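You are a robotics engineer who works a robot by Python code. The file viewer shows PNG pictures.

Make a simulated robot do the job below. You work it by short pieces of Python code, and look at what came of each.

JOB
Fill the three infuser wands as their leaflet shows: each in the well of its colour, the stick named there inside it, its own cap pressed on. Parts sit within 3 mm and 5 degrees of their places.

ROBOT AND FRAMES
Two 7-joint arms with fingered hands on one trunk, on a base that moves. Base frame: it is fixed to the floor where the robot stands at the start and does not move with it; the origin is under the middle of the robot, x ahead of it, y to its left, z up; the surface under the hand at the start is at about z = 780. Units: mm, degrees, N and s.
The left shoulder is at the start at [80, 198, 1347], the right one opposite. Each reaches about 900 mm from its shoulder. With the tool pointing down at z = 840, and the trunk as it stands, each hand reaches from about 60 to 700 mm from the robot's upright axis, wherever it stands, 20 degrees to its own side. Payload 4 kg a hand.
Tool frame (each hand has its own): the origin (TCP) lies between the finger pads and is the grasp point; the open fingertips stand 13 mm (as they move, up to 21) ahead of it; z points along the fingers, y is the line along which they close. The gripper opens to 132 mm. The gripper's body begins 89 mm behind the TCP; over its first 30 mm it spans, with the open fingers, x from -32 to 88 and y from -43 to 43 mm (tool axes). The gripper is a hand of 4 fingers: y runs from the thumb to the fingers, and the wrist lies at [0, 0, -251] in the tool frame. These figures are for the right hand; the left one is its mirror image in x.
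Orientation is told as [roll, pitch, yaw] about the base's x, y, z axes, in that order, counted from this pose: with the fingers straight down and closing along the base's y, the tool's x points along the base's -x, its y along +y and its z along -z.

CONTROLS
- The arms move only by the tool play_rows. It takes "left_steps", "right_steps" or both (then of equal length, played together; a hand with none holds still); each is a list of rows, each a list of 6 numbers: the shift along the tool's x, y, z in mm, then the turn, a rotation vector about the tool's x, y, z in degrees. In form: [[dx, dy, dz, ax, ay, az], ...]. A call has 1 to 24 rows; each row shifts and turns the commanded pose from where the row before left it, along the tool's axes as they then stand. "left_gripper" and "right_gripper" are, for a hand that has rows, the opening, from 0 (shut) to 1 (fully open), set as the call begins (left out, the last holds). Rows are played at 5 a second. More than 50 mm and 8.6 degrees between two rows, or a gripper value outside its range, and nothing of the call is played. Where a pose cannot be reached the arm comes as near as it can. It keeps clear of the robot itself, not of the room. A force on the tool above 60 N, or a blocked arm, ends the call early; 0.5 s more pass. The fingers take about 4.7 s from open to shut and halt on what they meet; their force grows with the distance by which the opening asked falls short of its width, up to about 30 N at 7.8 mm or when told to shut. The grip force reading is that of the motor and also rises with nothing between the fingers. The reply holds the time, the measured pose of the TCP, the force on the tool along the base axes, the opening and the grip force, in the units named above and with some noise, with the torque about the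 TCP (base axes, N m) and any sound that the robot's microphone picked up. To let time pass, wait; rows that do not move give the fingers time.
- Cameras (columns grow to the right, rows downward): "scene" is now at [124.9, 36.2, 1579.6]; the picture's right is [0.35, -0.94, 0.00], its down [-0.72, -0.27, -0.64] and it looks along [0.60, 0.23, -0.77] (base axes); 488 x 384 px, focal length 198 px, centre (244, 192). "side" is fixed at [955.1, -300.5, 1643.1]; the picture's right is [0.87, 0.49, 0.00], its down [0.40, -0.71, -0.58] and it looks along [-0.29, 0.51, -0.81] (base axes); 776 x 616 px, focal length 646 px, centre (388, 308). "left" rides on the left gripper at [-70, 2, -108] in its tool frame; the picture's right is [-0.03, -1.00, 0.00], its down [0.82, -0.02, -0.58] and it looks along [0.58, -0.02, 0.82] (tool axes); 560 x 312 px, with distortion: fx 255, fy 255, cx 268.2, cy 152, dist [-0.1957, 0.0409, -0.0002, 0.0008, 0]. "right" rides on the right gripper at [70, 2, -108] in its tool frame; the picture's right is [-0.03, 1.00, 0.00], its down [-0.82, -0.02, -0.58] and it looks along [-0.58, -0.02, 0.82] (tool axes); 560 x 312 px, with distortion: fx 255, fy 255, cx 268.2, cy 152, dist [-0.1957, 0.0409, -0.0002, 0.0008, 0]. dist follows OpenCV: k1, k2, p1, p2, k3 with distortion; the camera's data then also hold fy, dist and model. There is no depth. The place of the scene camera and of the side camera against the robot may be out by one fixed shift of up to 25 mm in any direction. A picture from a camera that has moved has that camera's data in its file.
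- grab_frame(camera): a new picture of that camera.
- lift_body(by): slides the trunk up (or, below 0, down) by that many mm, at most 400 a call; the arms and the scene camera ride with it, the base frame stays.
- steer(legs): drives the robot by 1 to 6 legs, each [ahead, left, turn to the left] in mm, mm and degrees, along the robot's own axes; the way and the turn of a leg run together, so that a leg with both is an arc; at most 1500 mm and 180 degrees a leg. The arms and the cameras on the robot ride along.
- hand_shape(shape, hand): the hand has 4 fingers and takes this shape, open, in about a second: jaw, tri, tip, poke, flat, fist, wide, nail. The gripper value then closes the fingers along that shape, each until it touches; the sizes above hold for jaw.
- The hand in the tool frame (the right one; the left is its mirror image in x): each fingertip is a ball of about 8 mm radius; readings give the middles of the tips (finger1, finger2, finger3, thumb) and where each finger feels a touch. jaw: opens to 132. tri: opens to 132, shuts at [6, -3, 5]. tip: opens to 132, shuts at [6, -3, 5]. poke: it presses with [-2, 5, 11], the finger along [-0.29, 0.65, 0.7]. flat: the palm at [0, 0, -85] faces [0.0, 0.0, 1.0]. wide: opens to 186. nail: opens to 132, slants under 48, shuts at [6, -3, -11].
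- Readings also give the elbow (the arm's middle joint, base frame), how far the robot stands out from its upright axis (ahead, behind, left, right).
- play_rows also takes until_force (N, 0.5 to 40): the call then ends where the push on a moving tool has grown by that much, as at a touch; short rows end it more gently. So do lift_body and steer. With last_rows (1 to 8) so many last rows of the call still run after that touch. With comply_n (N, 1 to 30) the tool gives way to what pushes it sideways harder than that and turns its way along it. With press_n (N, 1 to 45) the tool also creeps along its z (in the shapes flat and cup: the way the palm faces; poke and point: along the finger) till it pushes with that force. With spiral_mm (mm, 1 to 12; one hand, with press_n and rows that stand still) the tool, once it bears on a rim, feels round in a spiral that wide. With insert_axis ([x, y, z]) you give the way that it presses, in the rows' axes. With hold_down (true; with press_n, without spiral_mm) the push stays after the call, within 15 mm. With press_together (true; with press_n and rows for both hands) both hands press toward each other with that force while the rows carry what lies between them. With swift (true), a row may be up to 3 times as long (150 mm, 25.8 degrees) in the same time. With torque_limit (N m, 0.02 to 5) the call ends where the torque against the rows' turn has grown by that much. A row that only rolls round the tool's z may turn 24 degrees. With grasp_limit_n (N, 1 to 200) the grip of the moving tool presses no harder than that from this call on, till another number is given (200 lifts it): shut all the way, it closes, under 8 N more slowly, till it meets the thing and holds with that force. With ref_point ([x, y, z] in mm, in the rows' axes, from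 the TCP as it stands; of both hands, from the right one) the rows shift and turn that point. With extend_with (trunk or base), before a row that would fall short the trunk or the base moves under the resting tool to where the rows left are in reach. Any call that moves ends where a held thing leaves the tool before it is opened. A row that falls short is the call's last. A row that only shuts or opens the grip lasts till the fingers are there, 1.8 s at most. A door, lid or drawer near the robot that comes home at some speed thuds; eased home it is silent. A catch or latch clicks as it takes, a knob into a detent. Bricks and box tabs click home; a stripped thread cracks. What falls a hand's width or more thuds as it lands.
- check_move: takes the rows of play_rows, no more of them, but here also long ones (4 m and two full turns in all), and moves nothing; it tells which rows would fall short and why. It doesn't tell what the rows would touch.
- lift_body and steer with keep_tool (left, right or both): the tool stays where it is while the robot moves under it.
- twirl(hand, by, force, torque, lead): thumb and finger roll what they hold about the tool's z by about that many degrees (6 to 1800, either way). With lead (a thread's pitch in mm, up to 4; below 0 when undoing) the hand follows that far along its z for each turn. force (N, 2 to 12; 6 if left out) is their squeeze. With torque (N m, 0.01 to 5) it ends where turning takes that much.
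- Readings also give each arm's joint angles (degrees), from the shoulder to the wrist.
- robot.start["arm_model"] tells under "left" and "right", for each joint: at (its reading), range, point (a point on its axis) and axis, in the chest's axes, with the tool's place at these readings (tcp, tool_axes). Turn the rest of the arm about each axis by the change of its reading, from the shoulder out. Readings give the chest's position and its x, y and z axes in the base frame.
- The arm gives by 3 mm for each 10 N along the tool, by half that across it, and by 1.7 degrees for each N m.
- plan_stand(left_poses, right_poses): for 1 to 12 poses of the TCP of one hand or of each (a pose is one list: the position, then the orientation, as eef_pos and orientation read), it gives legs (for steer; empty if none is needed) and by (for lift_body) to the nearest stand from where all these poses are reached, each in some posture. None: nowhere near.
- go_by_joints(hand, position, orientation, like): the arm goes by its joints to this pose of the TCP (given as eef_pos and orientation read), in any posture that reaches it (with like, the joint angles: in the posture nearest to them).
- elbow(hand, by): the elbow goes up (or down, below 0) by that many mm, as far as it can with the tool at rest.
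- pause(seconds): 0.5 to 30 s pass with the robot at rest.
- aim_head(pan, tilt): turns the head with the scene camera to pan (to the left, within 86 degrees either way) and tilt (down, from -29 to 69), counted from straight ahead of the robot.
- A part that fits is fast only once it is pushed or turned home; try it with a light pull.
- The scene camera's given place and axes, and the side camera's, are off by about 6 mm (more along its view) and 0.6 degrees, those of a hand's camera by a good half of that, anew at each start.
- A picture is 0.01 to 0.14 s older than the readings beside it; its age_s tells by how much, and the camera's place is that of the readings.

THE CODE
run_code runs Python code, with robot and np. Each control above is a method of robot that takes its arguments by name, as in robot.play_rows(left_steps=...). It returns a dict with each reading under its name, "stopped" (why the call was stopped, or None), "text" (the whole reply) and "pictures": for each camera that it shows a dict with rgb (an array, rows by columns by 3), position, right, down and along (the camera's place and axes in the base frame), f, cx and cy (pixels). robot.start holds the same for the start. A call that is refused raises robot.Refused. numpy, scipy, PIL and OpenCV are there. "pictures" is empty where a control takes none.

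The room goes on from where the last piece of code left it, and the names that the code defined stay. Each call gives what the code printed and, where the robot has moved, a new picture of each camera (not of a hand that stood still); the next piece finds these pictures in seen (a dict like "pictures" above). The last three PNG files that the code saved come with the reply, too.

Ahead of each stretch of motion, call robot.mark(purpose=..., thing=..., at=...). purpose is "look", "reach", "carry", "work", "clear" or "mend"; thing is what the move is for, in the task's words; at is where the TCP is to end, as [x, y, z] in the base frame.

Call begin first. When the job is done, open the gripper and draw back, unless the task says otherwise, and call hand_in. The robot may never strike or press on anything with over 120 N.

Request:
begin()

```text
The code runs in /workdir/runs/start0.
time_s: 0.0
left_eef_pos: [404.5, 464.6, 1001.9]
left_orientation: [-0.1, 0.1, 0.0]
left_wrist_force: [-0.2, -0.2, -0.3]
left_torque: [0.0, 0.0, 0.0]
left_grip_width: 131.9
left_finger_force: 0.0
left_shape: jaw
left_fingertips: [[-18.4, 73.7, 5.1], [17.6, 73.8, 5.4], [18.1, -74.2, 5.0], [-17.8, -73.9, 4.9]]
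left_joint angles: [39.7, -12.6, 77.1, 53.6, 105.8, 164.0, 156.1]
left_elbow: [182.2, 281.2, 1140.3]
right_eef_pos: [635.4, -30.1, 1002.6]
right_orientation: [0.0, 0.0, 0.0]
right_wrist_force: [-0.1, -0.7, 0.4]
right_torque: [-0.01, 0.01, -0.01]
right_grip_width: 132.1
right_finger_force: 0.1
right_shape: jaw
right_fingertips: [[17.7, 73.9, 5.6], [-17.8, 74.3, 5.2], [-17.7, -74.1, 5.8], [17.9, -73.2, 4.7]]
right_joint angles: [-16.8, 52.4, -3.2, 65.3, 116.4, 152.1, 43.1]
right_elbow: [350.9, -116.9, 1160.7]
trunk travel left (down, up): [-756.0, 84.0]
robot x, y, heading: [0.1, 1.4, -0.1]
stands out: [696.0, 275.0, 548.0, 281.0]
chest position: [4.4, 1.8, 1346.5]
chest axes: [[1.0, 0.0, -0.0027], [0.0, 1.0, -0.0012], [0.0027, 0.0012, 1.0]]
head pan, tilt: [20.7, 50.0]
at 0 s; pictures: scene, right, left, side
```

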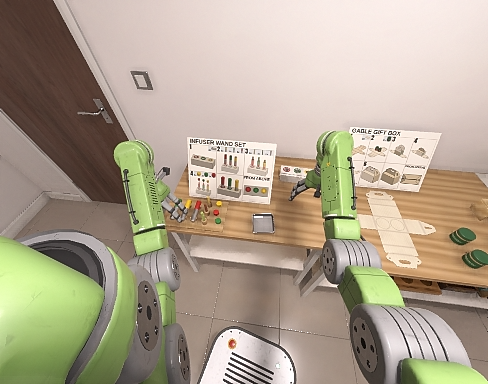

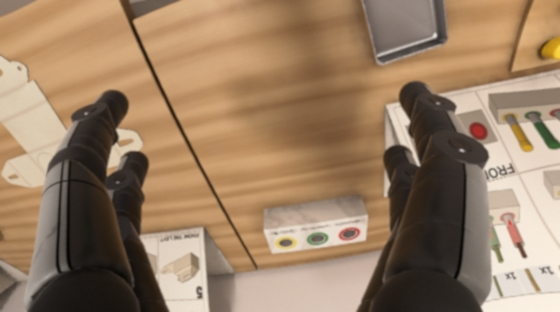

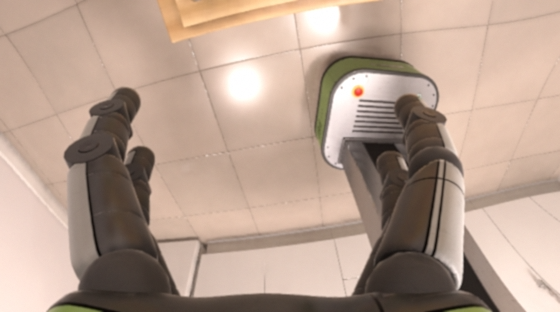

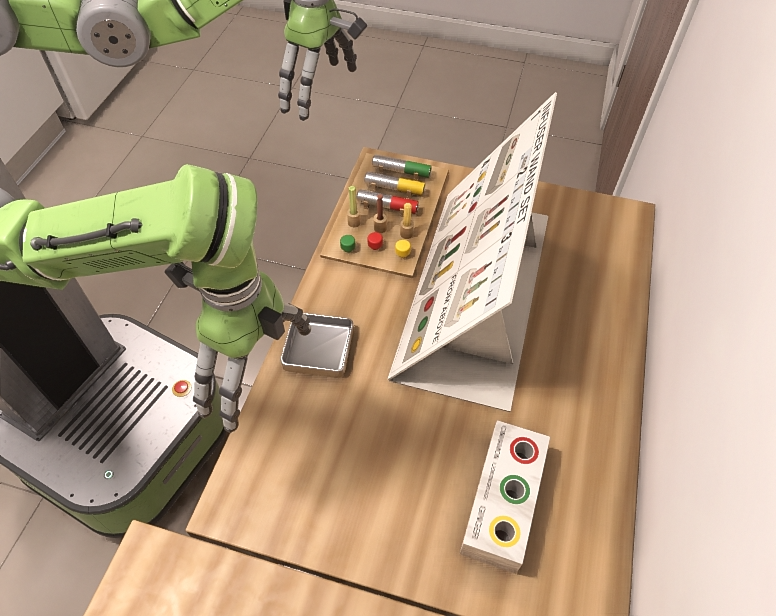

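```python
import cv2, json
from PIL import Image
S=robot.start
print(S.keys())
for k,p in S['pictures'].items():
    print(k,{a:(b if a!='rgb' else b.shape) for a,b in p.items()})
def crop(p,box,sc,name):
    im=Image.fromarray(p['rgb'] if isinstance(p,dict) else p).crop(box)
    im=im.resize((int(im.width*sc),int(im.height*sc)),Image.BICUBIC); im.save(name)
crop(S['pictures']['scene'],(160,120,330,250),7,'a.png')
crop(S['pictures']['side'],(310,135,470,295),6,'b.png')
crop(S['pictures']['side'],(380,80,580,400),4,'c.png')
print(S['arm_model'])
```

```text
dict_keys(['stopped', 'text', 'time_s', 'left_eef_pos', 'left_orientation', 'left_wrist_force', 'left_torque', 'left_grip_width', 'left_finger_force', 'left_shape', 'left_fingertips', 'left_joint angles', 'left_elbow', 'right_eef_pos', 'right_orientation', 'right_wrist_force', 'right_torque', 'right_grip_width', 'right_finger_force', 'right_shape', 'right_fingertips', 'right_joint angles', 'right_elbow', 'trunk travel left (down, up)', 'robot x, y, heading', 'stands out', 'chest position', 'chest axes', 'head pan, tilt', 'pictures', 'arm_model'])
scene {'position': array([ 124.9,   36.2, 1579.6]), 'right': array([ 3.538e-01, -9.353e-01,  2.000e-04]), 'down': array([-0.7184, -0.2718, -0.6403]), 'along': array([ 0.599 ,  0.2264, -0.7681]), 'f': 198.2, 'cx': 244.0, 'cy': 192.0, 'age_s': 0.049, 'rgb': (384, 488, 3)}
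right {'position': array([ 565.2,  -27.1, 1112.1]), 'right': array([ 0.0258,  0.9997, -0.0019]), 'down': array([ 0.8179, -0.02  ,  0.5751]), 'along': array([ 0.5747, -0.0164, -0.8181]), 'f': 255.0, 'cx': 268.2, 'cy': 152.0, 'fy': 255.0, 'dist': array([-0.1957,  0.0409, -0.0002,  0.0008,  0.    ]), 'model': 'radial', 'age_s': 0.039, 'rgb': (312, 560, 3)}
left {'position': array([ 474.7,  466.8, 1110.2]), 'right': array([ 2.420e-02, -9.997e-01,  4.000e-04]), 'down': array([-0.8157, -0.0195,  0.5782]), 'along': array([-0.5781, -0.0143, -0.8158]), 'f': 255.0, 'cx': 268.2, 'cy': 152.0, 'fy': 255.0, 'dist': array([-0.1957,  0.0409, -0.0002,  0.0008,  0.    ]), 'model': 'radial', 'age_s': 0.039, 'rgb': (312, 560, 3)}
side {'position': array([ 955.1, -300.5, 1643.1]), 'right': array([0.8716, 0.4902, 0.    ]), 'down': array([ 0.3981, -0.7079, -0.5834]), 'along': array([-0.286 ,  0.5085, -0.8122]), 'f': 646.1, 'cx': 388.0, 'cy': 308.0, 'age_s': 0.092, 'rgb': (616, 776, 3)}
{'left': {'at': [39.68, -12.58, 77.12, 53.63, 105.8, 163.95, 156.09], 'range': [[-107.0, 107.0], [-66.0, 124.0], [-26.0, 95.0], [2.0, 147.0], [-164.0, 164.0], [-164.0, 164.0], [-172.0, 172.0]], 'point': [[76.1, 195.8, 100.6], [76.3, 195.9, 0.6], [48.6, 172.7, -163.4], [177.4, 279.5, -202.6], [256.7, 345.3, -188.0], [397.2, 462.0, -89.6], [397.5, 462.1, -159.6]], 'axis': [[-0.0027, -0.0012, 1.0], [0.6385, -0.7696, 0.0008], [0.6385, -0.7696, 0.0008], [0.6385, -0.7696, 0.0008], [-0.6772, -0.5623, -0.4745], [-0.7939, -0.3518, 0.4959], [-0.0046, -0.0016, 1.0]], 'slides': [False, False, False, False, False, False, False], 'tcp': [398.3, 462.4, -340.9], 'tool_axes': [[-1.0, 0.0001, -0.0046], [0.0001, 1.0, 0.0016], [0.0046, 0.0016, -1.0]]}, 'right': {'at': [-16.75, 52.39, -3.17, 65.26, 116.38, 152.13, 43.14], 'range': [[-107.0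, 107.0], [-66.0, 124.0], [-26.0, 95.0], [2.0, 147.0], [-164.0, 164.0], [-164.0, 164.0], [-172.0, 172.0]], 'point': [[76.1, -199.3, 100.2], [76.3, -199.1, 0.1], [204.0, -160.7, -102.0], [348.5, -117.2, -184.0], [447.9, -87.2, -176.0], [628.5, -32.9, -89.5], [628.8, -32.8, -159.5]], 'axis': [[0.0027, 0.0012, -1.0], [0.2882, -0.9576, -0.0004], [0.2882, -0.9576, -0.0004], [0.2882, -0.9576, -0.0004], [0.8704, 0.2618, 0.417], [0.6342, 0.5928, -0.4964], [0.0045, 0.0016, -1.0]], 'slides': [False, False, False, False, False, False, False], 'tcp': [629.6, -32.5, -340.8], 'tool_axes': [[-1.0, 0.0001, -0.0045], [0.0001, 1.0, 0.0016], [0.0045, 0.0016, -1.0]]}}
at 0 s; pictures: a.png, b.png, c.png
```

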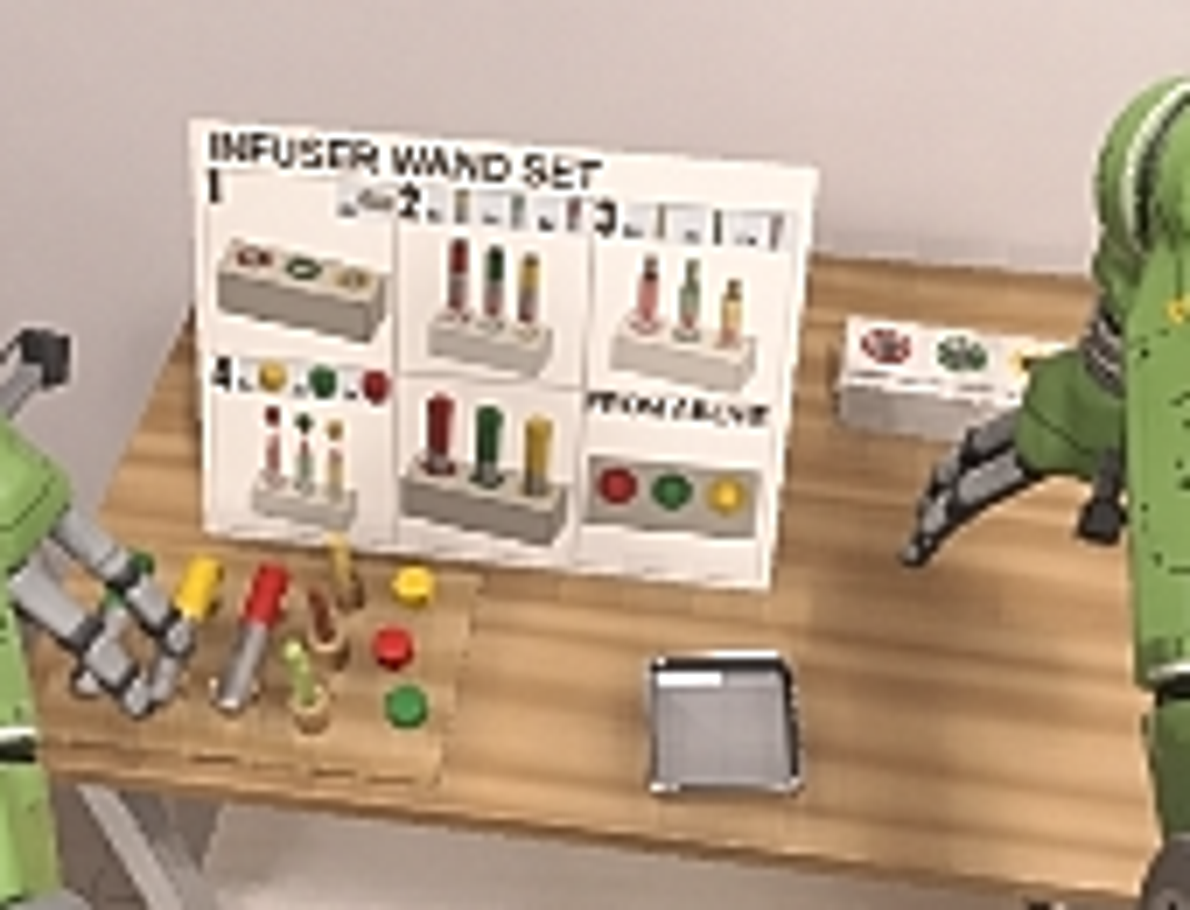

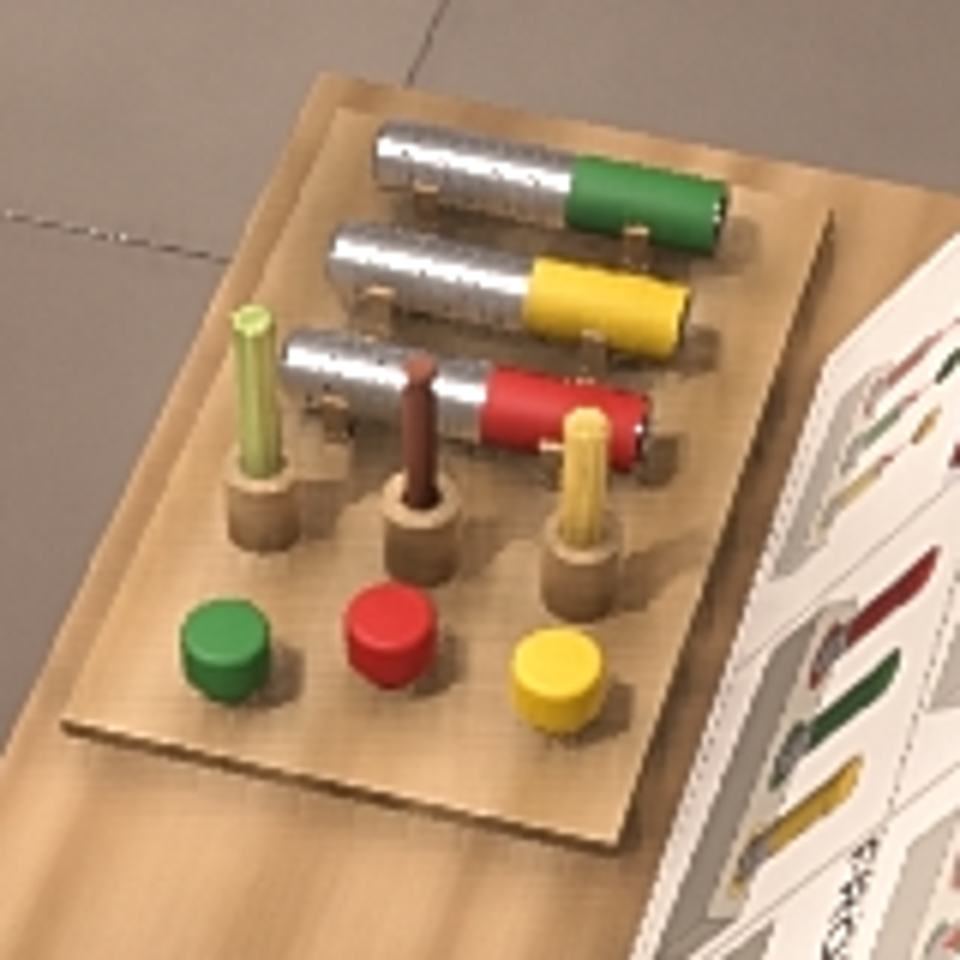

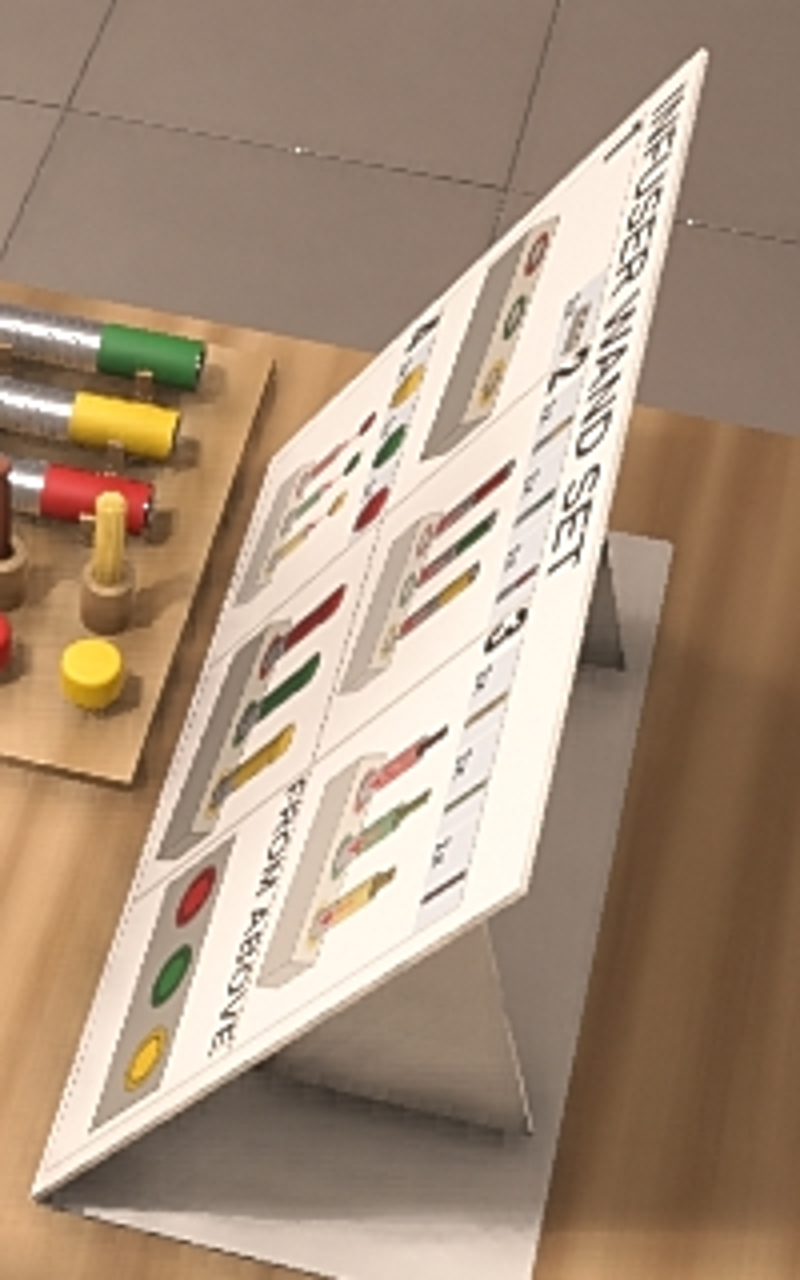

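```python
def grab(cam,n=1):
    acc=None
    for i in range(n):
        r=robot.grab_frame(camera=cam); p=r['pictures'][cam]
        acc=p['rgb'].astype(float) if acc is None else acc+p['rgb']
    p=dict(p); p['rgb']=np.clip(acc/n+.5,0,255).astype(np.uint8); return p
P0={c:grab(c,6) for c in ['side','scene','right']}
def ray(p,u,v):
    x=(u-p['cx'])/p['f']; y=(v-p['cy'])/p.get('fy',p['f'])
    if 'dist' in p:
        K=np.array([[p['f'],0,p['cx']],[0,p['fy'],p['cy']],[0,0,1]])
        x,y=cv2.undistortPointsIter(np.array([[[u,v]]],float),K,np.array(p['dist']),None,None,(3,100,1e-9))[0,0]
    d=p['along']+x*p['right']+y*p['down']
    return np.array(p['position']),d/np.linalg.norm(d)
def onz(p,u,v,z):
    o,d=ray(p,u,v); return o+d*(z-o[2])/d[2]
def proj(p,X):
    X=np.array(X,float)-p['position']
    x=X@p['right']/(X@p['along']); y=X@p['down']/(X@p['along'])
    if 'dist' in p:
        k1,k2,p1,p2,k3=p['dist']; r2=x*x+y*y; s=1+k1*r2+k2*r2*r2+k3*r2**3
        x,y=x*s+2*p1*x*y+p2*(r2+2*x*x), y*s+p1*(r2+2*y*y)+2*p2*x*y
    return np.array([p['cx']+p['f']*x,p['cy']+p.get('fy',p['f'])*y]).T
def tri(*obs):
    A=np.zeros((3,3));b=np.zeros(3);rs=[]
    for p,u,v in obs:
        o,d=ray(p,u,v);M=np.eye(3)-np.outer(d,d);A+=M;b+=M@o;rs.append((o,M))
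    X=np.linalg.solve(A,b); return X,[np.linalg.norm(M@(X-o)) for o,M in rs]
np.set_printoptions(precision=1,suppress=True,linewidth=150)
crop(P0['side'],(440,410,580,580),6,'a.png')
Image.open('a.png').rotate(90,expand=True).save('a.png')
crop(P0['right'],(250,180,390,270),8,'b.png')
Image.open('b.png').rotate(180,expand=True).save('b.png')
crop(P0['scene'],(160,130,320,240),8,'c.png')
print(robot.grab_frame(camera='side')['text'])
```

```text
taken
at 0 s; pictures: a.png, b.png, c.png
```

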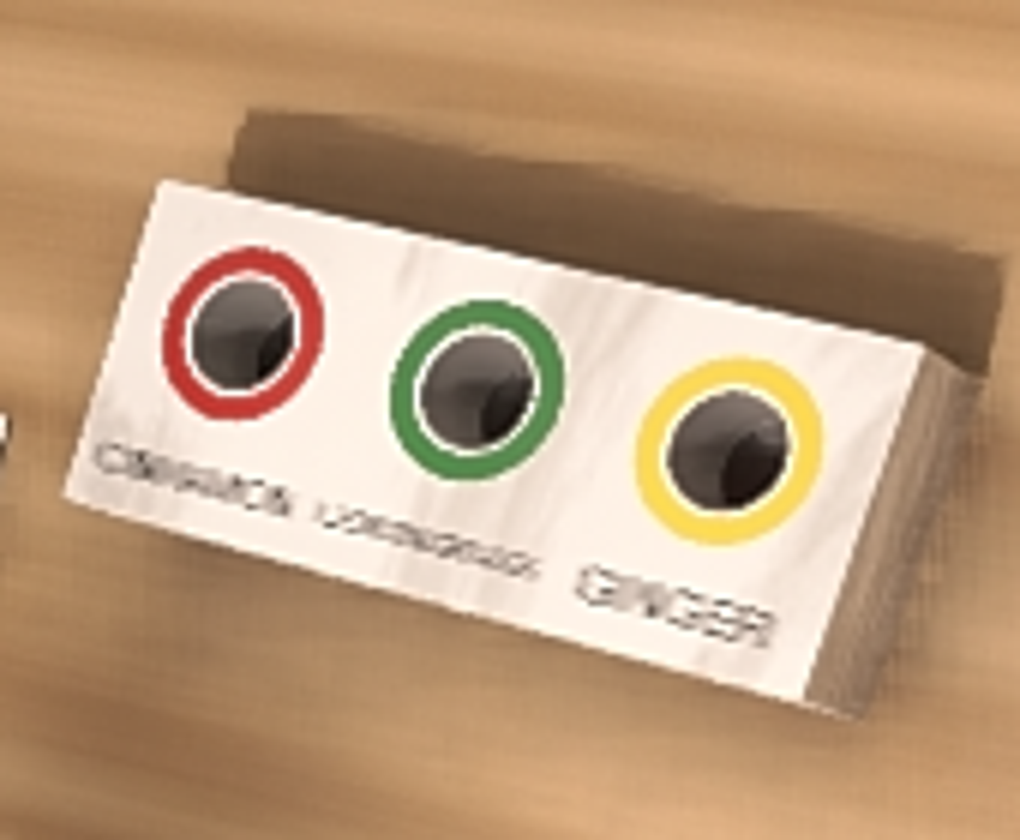

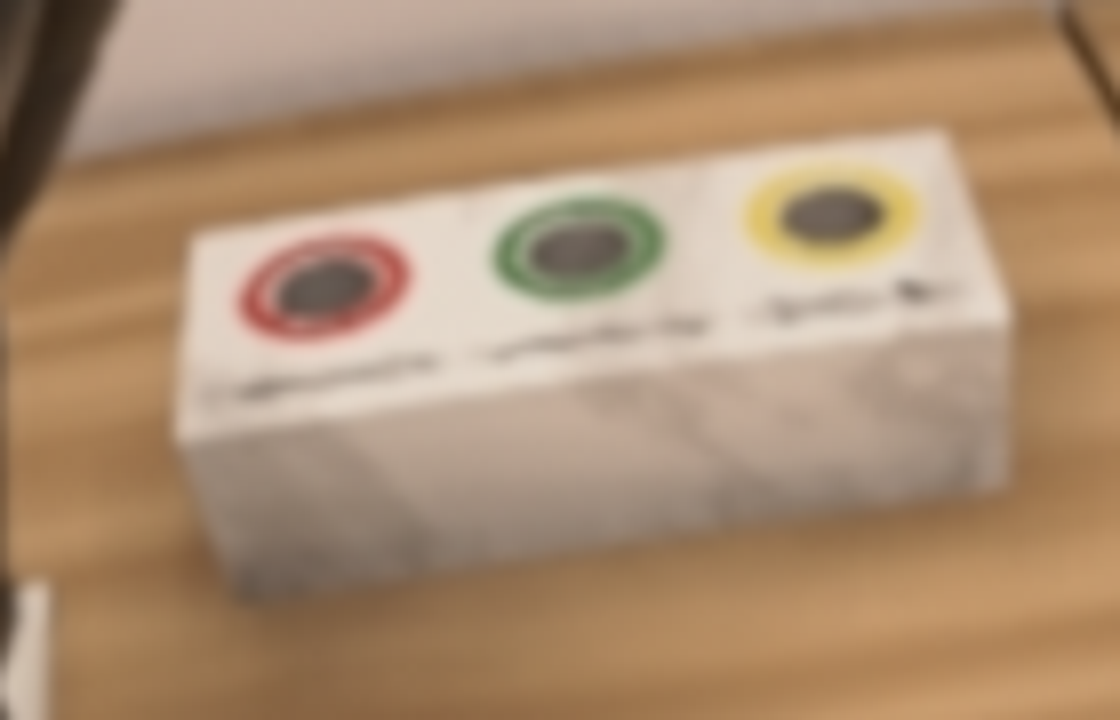

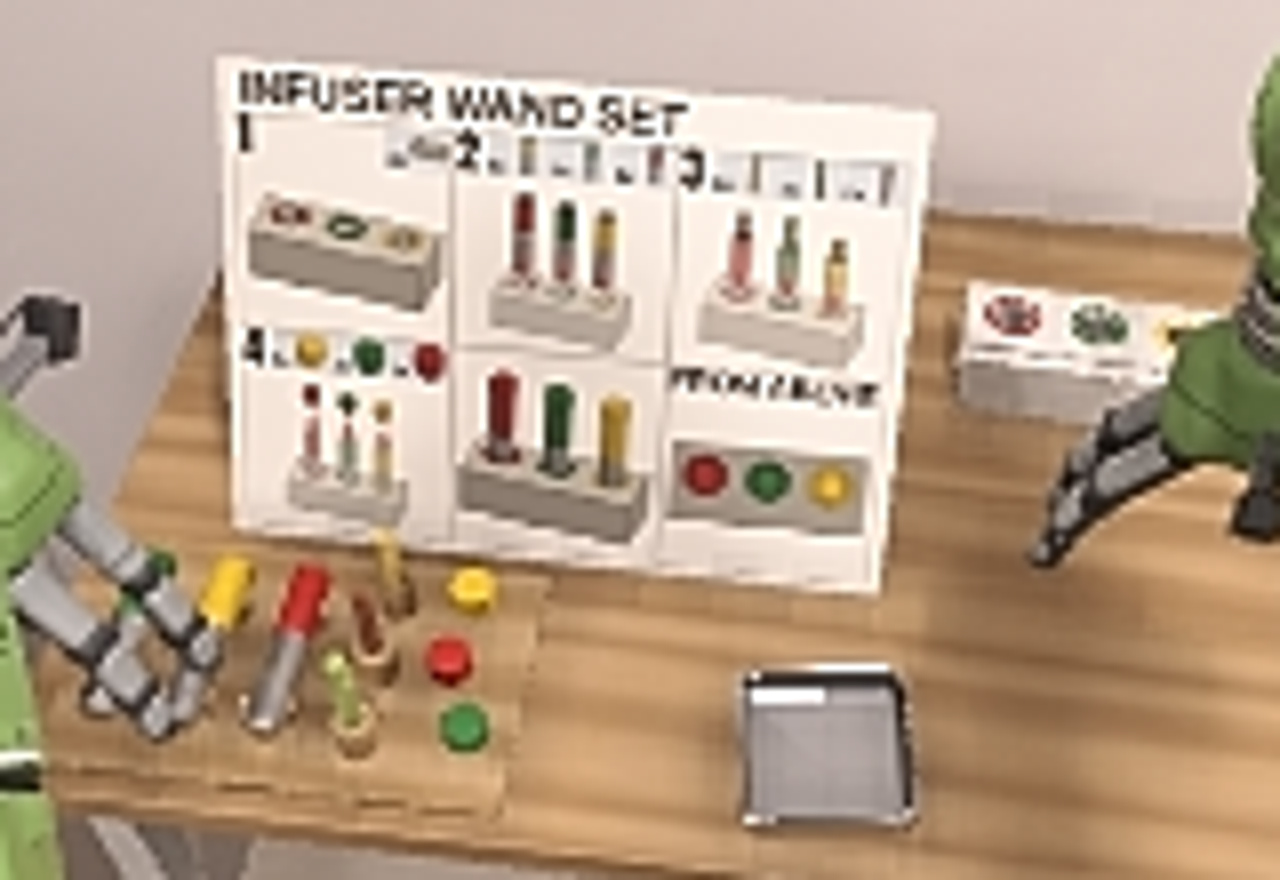

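```python
sd,sc,rt=P0['side'],P0['scene'],P0['right']
def s2(x,y): return (sd,310+x/6,135+y/6)
def c2(x,y): return (sc,160+x/8,130+y/8)
for n,s,r,c in [('red',(524.3,450.5),(349.4,234),(1012,316)),('green',(514.8,489.5),(317.6,239),(1099,323)),('yel',(504.8,531.5),(286,243.1),None)]:
    print(n,tri((sd,*s),(rt,*r)), tri((sd,*s),c2(*c)) if c else None)
print('capG',tri(s2(226,638),c2(463,722)))
print('capR',tri(s2(391,620),c2(449,655)))
print('capY',tri(s2(558,668),c2(472,583)))
print('stG',tri(s2(254,320),c2(335,660)))
print('stR',tri(s2(420,368),c2(362,602)))
print('stY',tri(s2(587,424),c2(385,540)))
print('red wand ends',tri(s2(288,362),c2(262,718)),tri(s2(645,432),c2(312,575)))
print('yel wand ends',tri(s2(682,318),c2(238,567)))
print('leaflet',tri((sd,556,93),c2(217,57)),tri((sd,511.5,302),c2(935,113)),tri((sd,388.5,379),c2(880,594)),tri((sd,448,195),c2(236,526)))
for n,uv in dict(tblFL=(364,149),tblBL=(656,204),tblFR=(189,530),boardFR=(320.5,255.5),boardBR=(413,275.5),boardBL=(448.5,168),boardFL=(366.5,153),tray1=(282,364),tray2=(344,371),tray3=(353,319)).items(): print(n,onz(sd,*uv,780))
print(tri((sd,413,275.5),c2(548,578)),tri((sd,320.5,255.5),c2(500,818)))
```

```text
red (array([942.7, 101.2, 833. ]), [np.float64(8.37263904358616), np.float64(8.372639043586167)]) (array([943.1,  96.4, 826.6]), [np.float64(1.3087234551280023), np.float64(1.308723455127923)])
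green (array([953.2,  44.6, 833.2]), [np.float64(7.802970441597847), np.float64(7.802970441597874)]) (array([953. ,  39.2, 830.2]), [np.float64(1.6756086599561517), np.float64(1.6756086599562097)])
yel (array([963.7, -11.8, 833. ]), [np.float64(6.998207793327195), np.float64(6.998207793327228)]) None
capG (array([529.9, 315.2, 804.7]), [np.float64(1.3111126955192411), np.float64(1.3111126955189332)])
capR (array([568.2, 343. , 805.7]), [np.float64(0.6609969438447256), np.float64(0.6609969438446932)])
capY (array([619.3, 351.4, 806.5]), [np.float64(1.8737161143670735), np.float64(1.8737161143671894)])
stG (array([507. , 373.4, 869.5]), [np.float64(0.7244791239508226), np.float64(0.7244791239507434)])
stR (array([553. , 384.6, 860.7]), [np.float64(1.6205744012516925), np.float64(1.6205744012515062)])
stY (array([601.4, 395.9, 853.3]), [np.float64(0.8899270901886784), np.float64(0.8899270901886309)])
red wand ends (array([489.5, 420. , 807.6]), [np.float64(3.2098532668466553), np.float64(3.209853266846652)]) (array([594.7, 449.7, 800.7]), [np.float64(0.46763755702392296), np.float64(0.4676375570237375)])
yel wand ends (array([583. , 494.8, 803.3]), [np.float64(0.43575210154334587), np.float64(0.43575210154353505)])
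leaflet (array([ 766. ,  560.4, 1034.3]), [np.float64(1.4080499129261892), np.float64(1.4080499129260695)]) (array([ 862.4,  157.8, 1035.5]), [np.float64(0.1565903157191032), np.float64(0.15659031571904067)]) (array([717.9, 122.2, 783. ]), [np.float64(0.3556753843120421), np.float64(0.35567538431206186)]) (array([622.3, 522.9, 782.7]), [np.float64(1.6772254924158072), np.float64(1.677225492415985)])
tblFL [417.7 557.3 780. ]
tblBL [968.9 691.8 780. ]
tblFR [ 599.1 -203.1  780. ]
boardFR [493.1 280.5 780. ]
boardBR [654.9 320.3 780. ]
boardBL [589.3 590.3 780. ]
boardFL [428.  549.5 780. ]
tray1 [560.5  66.4 780. ]
tray2 [650.7 102.8 780. ]
tray3 [612.4 192.8 780. ]
(array([655.8, 319.4, 782.5]), [np.float64(0.7902286563037126), np.float64(0.7902286563038513)]) (array([493.7, 279. , 781.4]), [np.float64(0.49174656011557016), np.float64(0.49174656011551776)])
at 0 s; pictures: none, as the robot has not moved
```

```python
from scipy.spatial.transform import Rotation as Rot
R0=np.diag([-1.,1,-1])
def Rof(rpy): return Rot.from_euler('xyz',rpy,degrees=True).as_matrix()@R0
def rpyof(R): return Rot.from_matrix(R@R0).as_euler('xyz',degrees=True)
def pose(r,h): return np.array(r[h+'_eef_pos'],float),Rof(r[h+'_orientation'])
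def tips(r,h):
    p,R=pose(r,h); return p+np.array(r[h+'_fingertips'])@R.T
def overlay(p,pts,box,s,name,rad=3):
    im=np.array(Image.fromarray(p['rgb']).crop(box).resize((int((box[2]-box[0])*s),int((box[3]-box[1])*s)),Image.BICUBIC))
    for X in pts:
        u,v=proj(p,X); cv2.circle(im,(int(round((u-box[0])*s)),int(round((v-box[1])*s))),rad,(255,0,255),-1)
    Image.fromarray(im).save(name)
overlay(sd,tips(S,'left'),(260,20,380,140),8,'a.png')
overlay(sd,tips(S,'right'),(180,290,330,440),7,'b.png')
overlay(sc,np.vstack([tips(S,'left'),tips(S,'right')]),(160,160,330,240),8,'c.png')
for h in ['left','right']: print(tips(S,h),proj(sd,tips(S,h)),proj(sc,tips(S,h)))
```

```text
[[422.9 538.3 996.6]
 [386.9 538.4 996.4]
 [386.4 390.4 997.1]
 [422.3 390.7 997.1]] [[357.2  57.2]
 [339.3  51.3]
 [290.3  97.4]
 [309.1 104.1]] [[146.4 198.1]
 [140.  205.4]
 [174.8 217.7]
 [180.4 209.7]]
[[ 617.7   43.8  997. ]
 [ 653.2   44.2  997.4]
 [ 653.1 -104.2  996.8]
 [ 617.5 -103.3  997.9]] [[286.3 307.1]
 [310.6 318.3]
 [236.3 415.1]
 [210.9 399.8]] [[288.5 196.5]
 [290.4 189.7]
 [330.1 200.6]
 [329.  207.8]]
at 0 s; pictures: a.png, b.png, c.png
```

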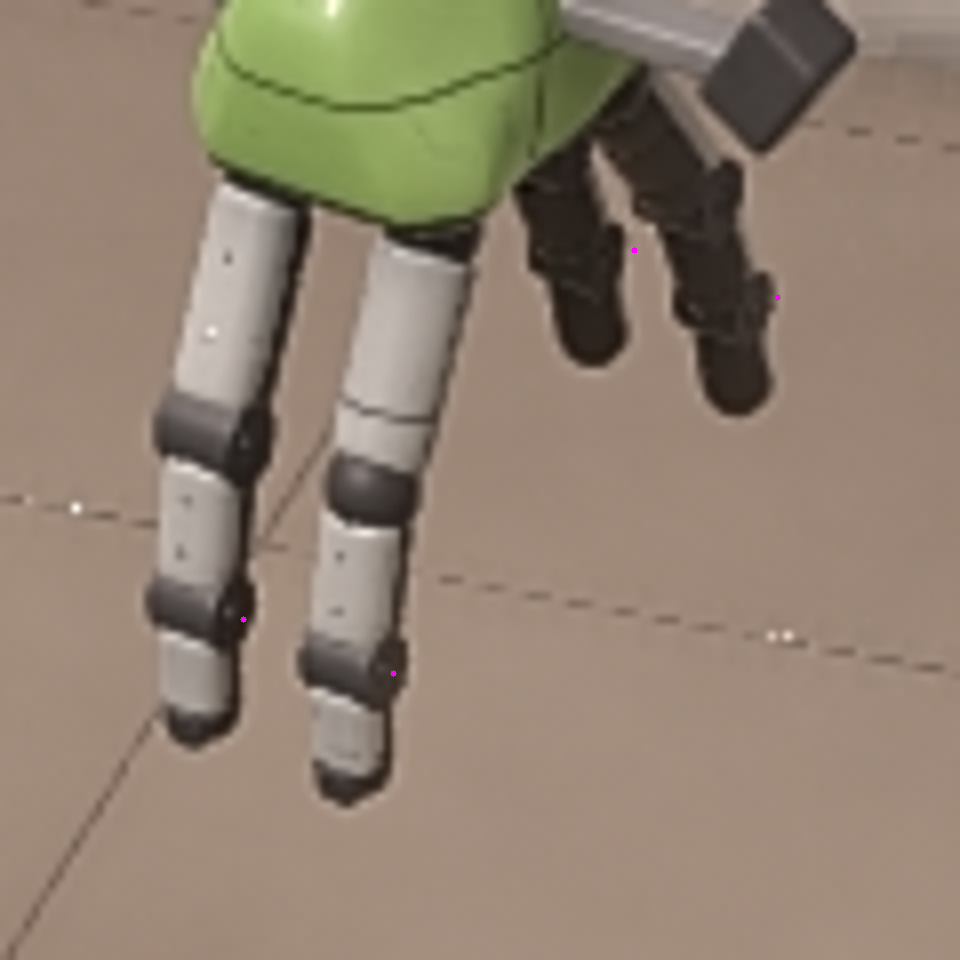

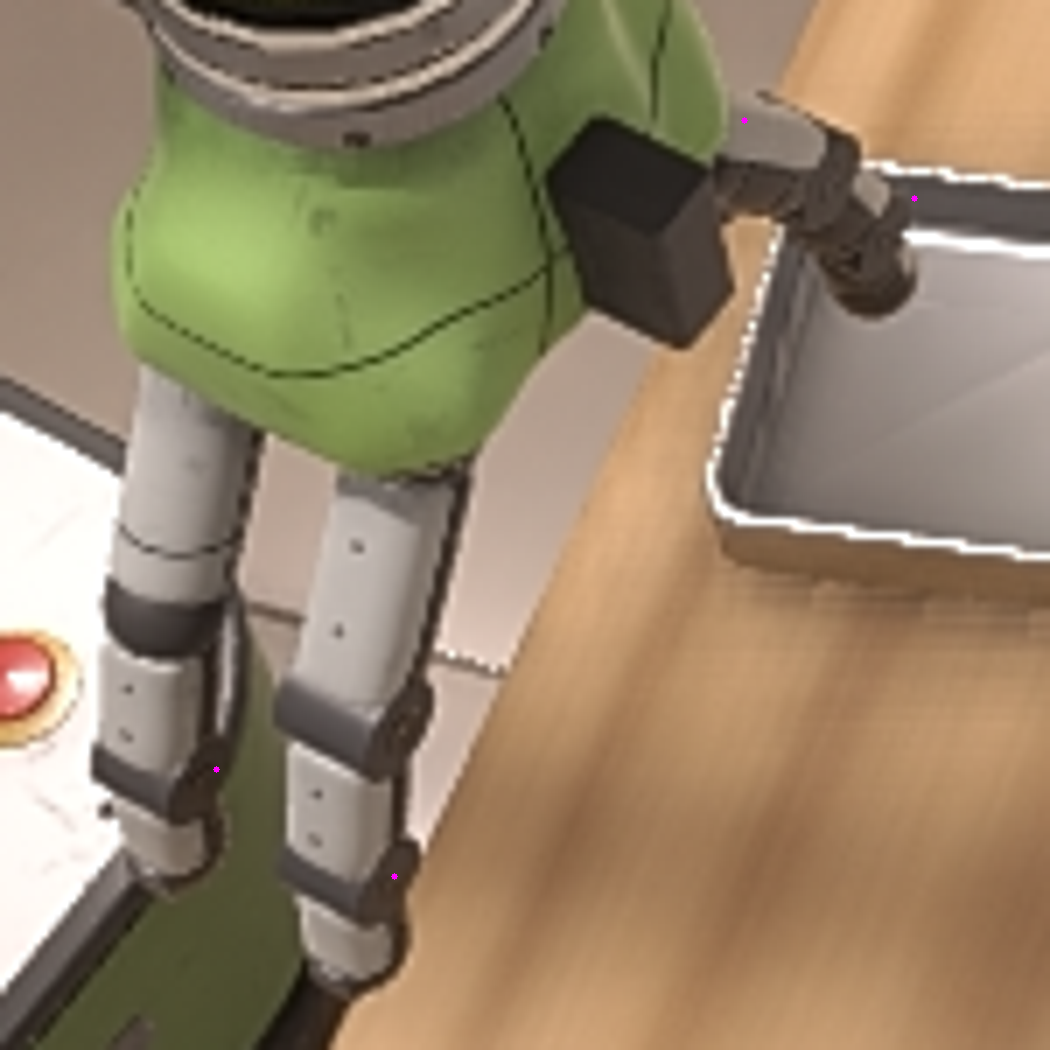

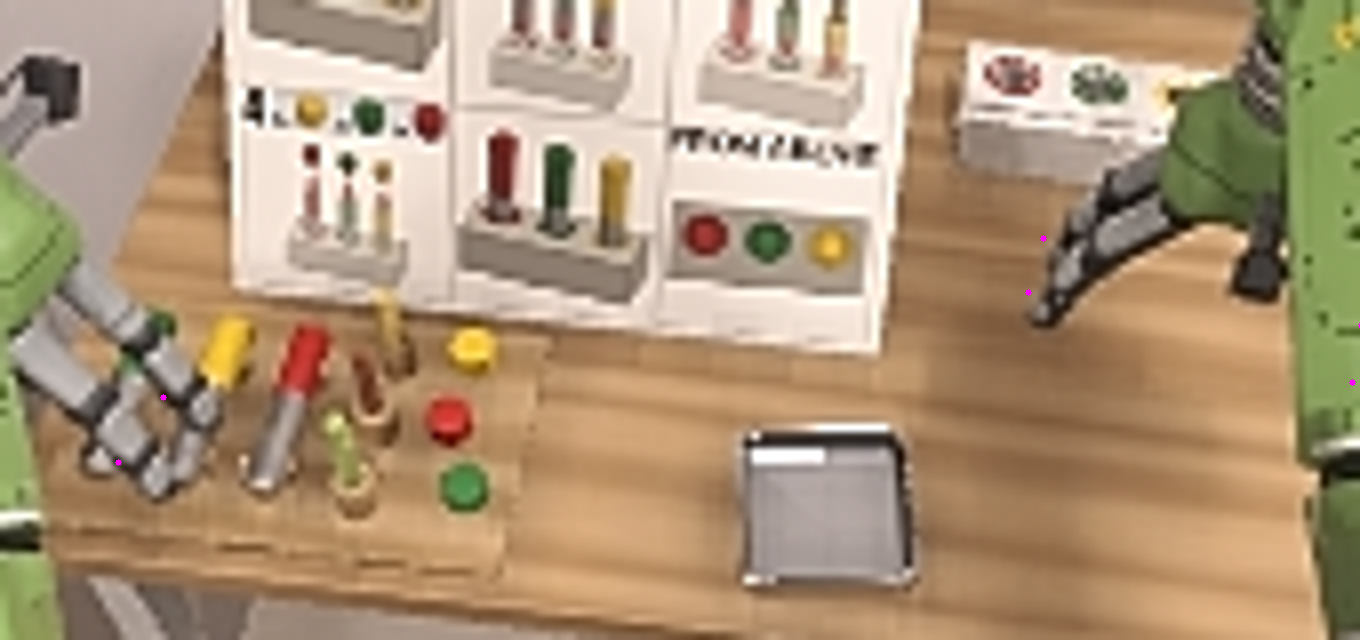

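```python
crop(sc,(150,200,400,384),5,'a.png')
crop(sd,(0,280,300,580),3.5,'b.png')
P0['left']=grab('left',4)
overlay(P0['left'],tips(S,'left'),(0,0,560,312),2.5,'l.png'); overlay(rt,tips(S,'right'),(0,0,560,312),2.5,'r.png')
Image.fromarray(np.vstack([np.array(Image.open('l.png')),np.array(Image.open('r.png'))])).save('c.png')
```

```text
at 0 s; pictures: l.png, r.png, c.png
```

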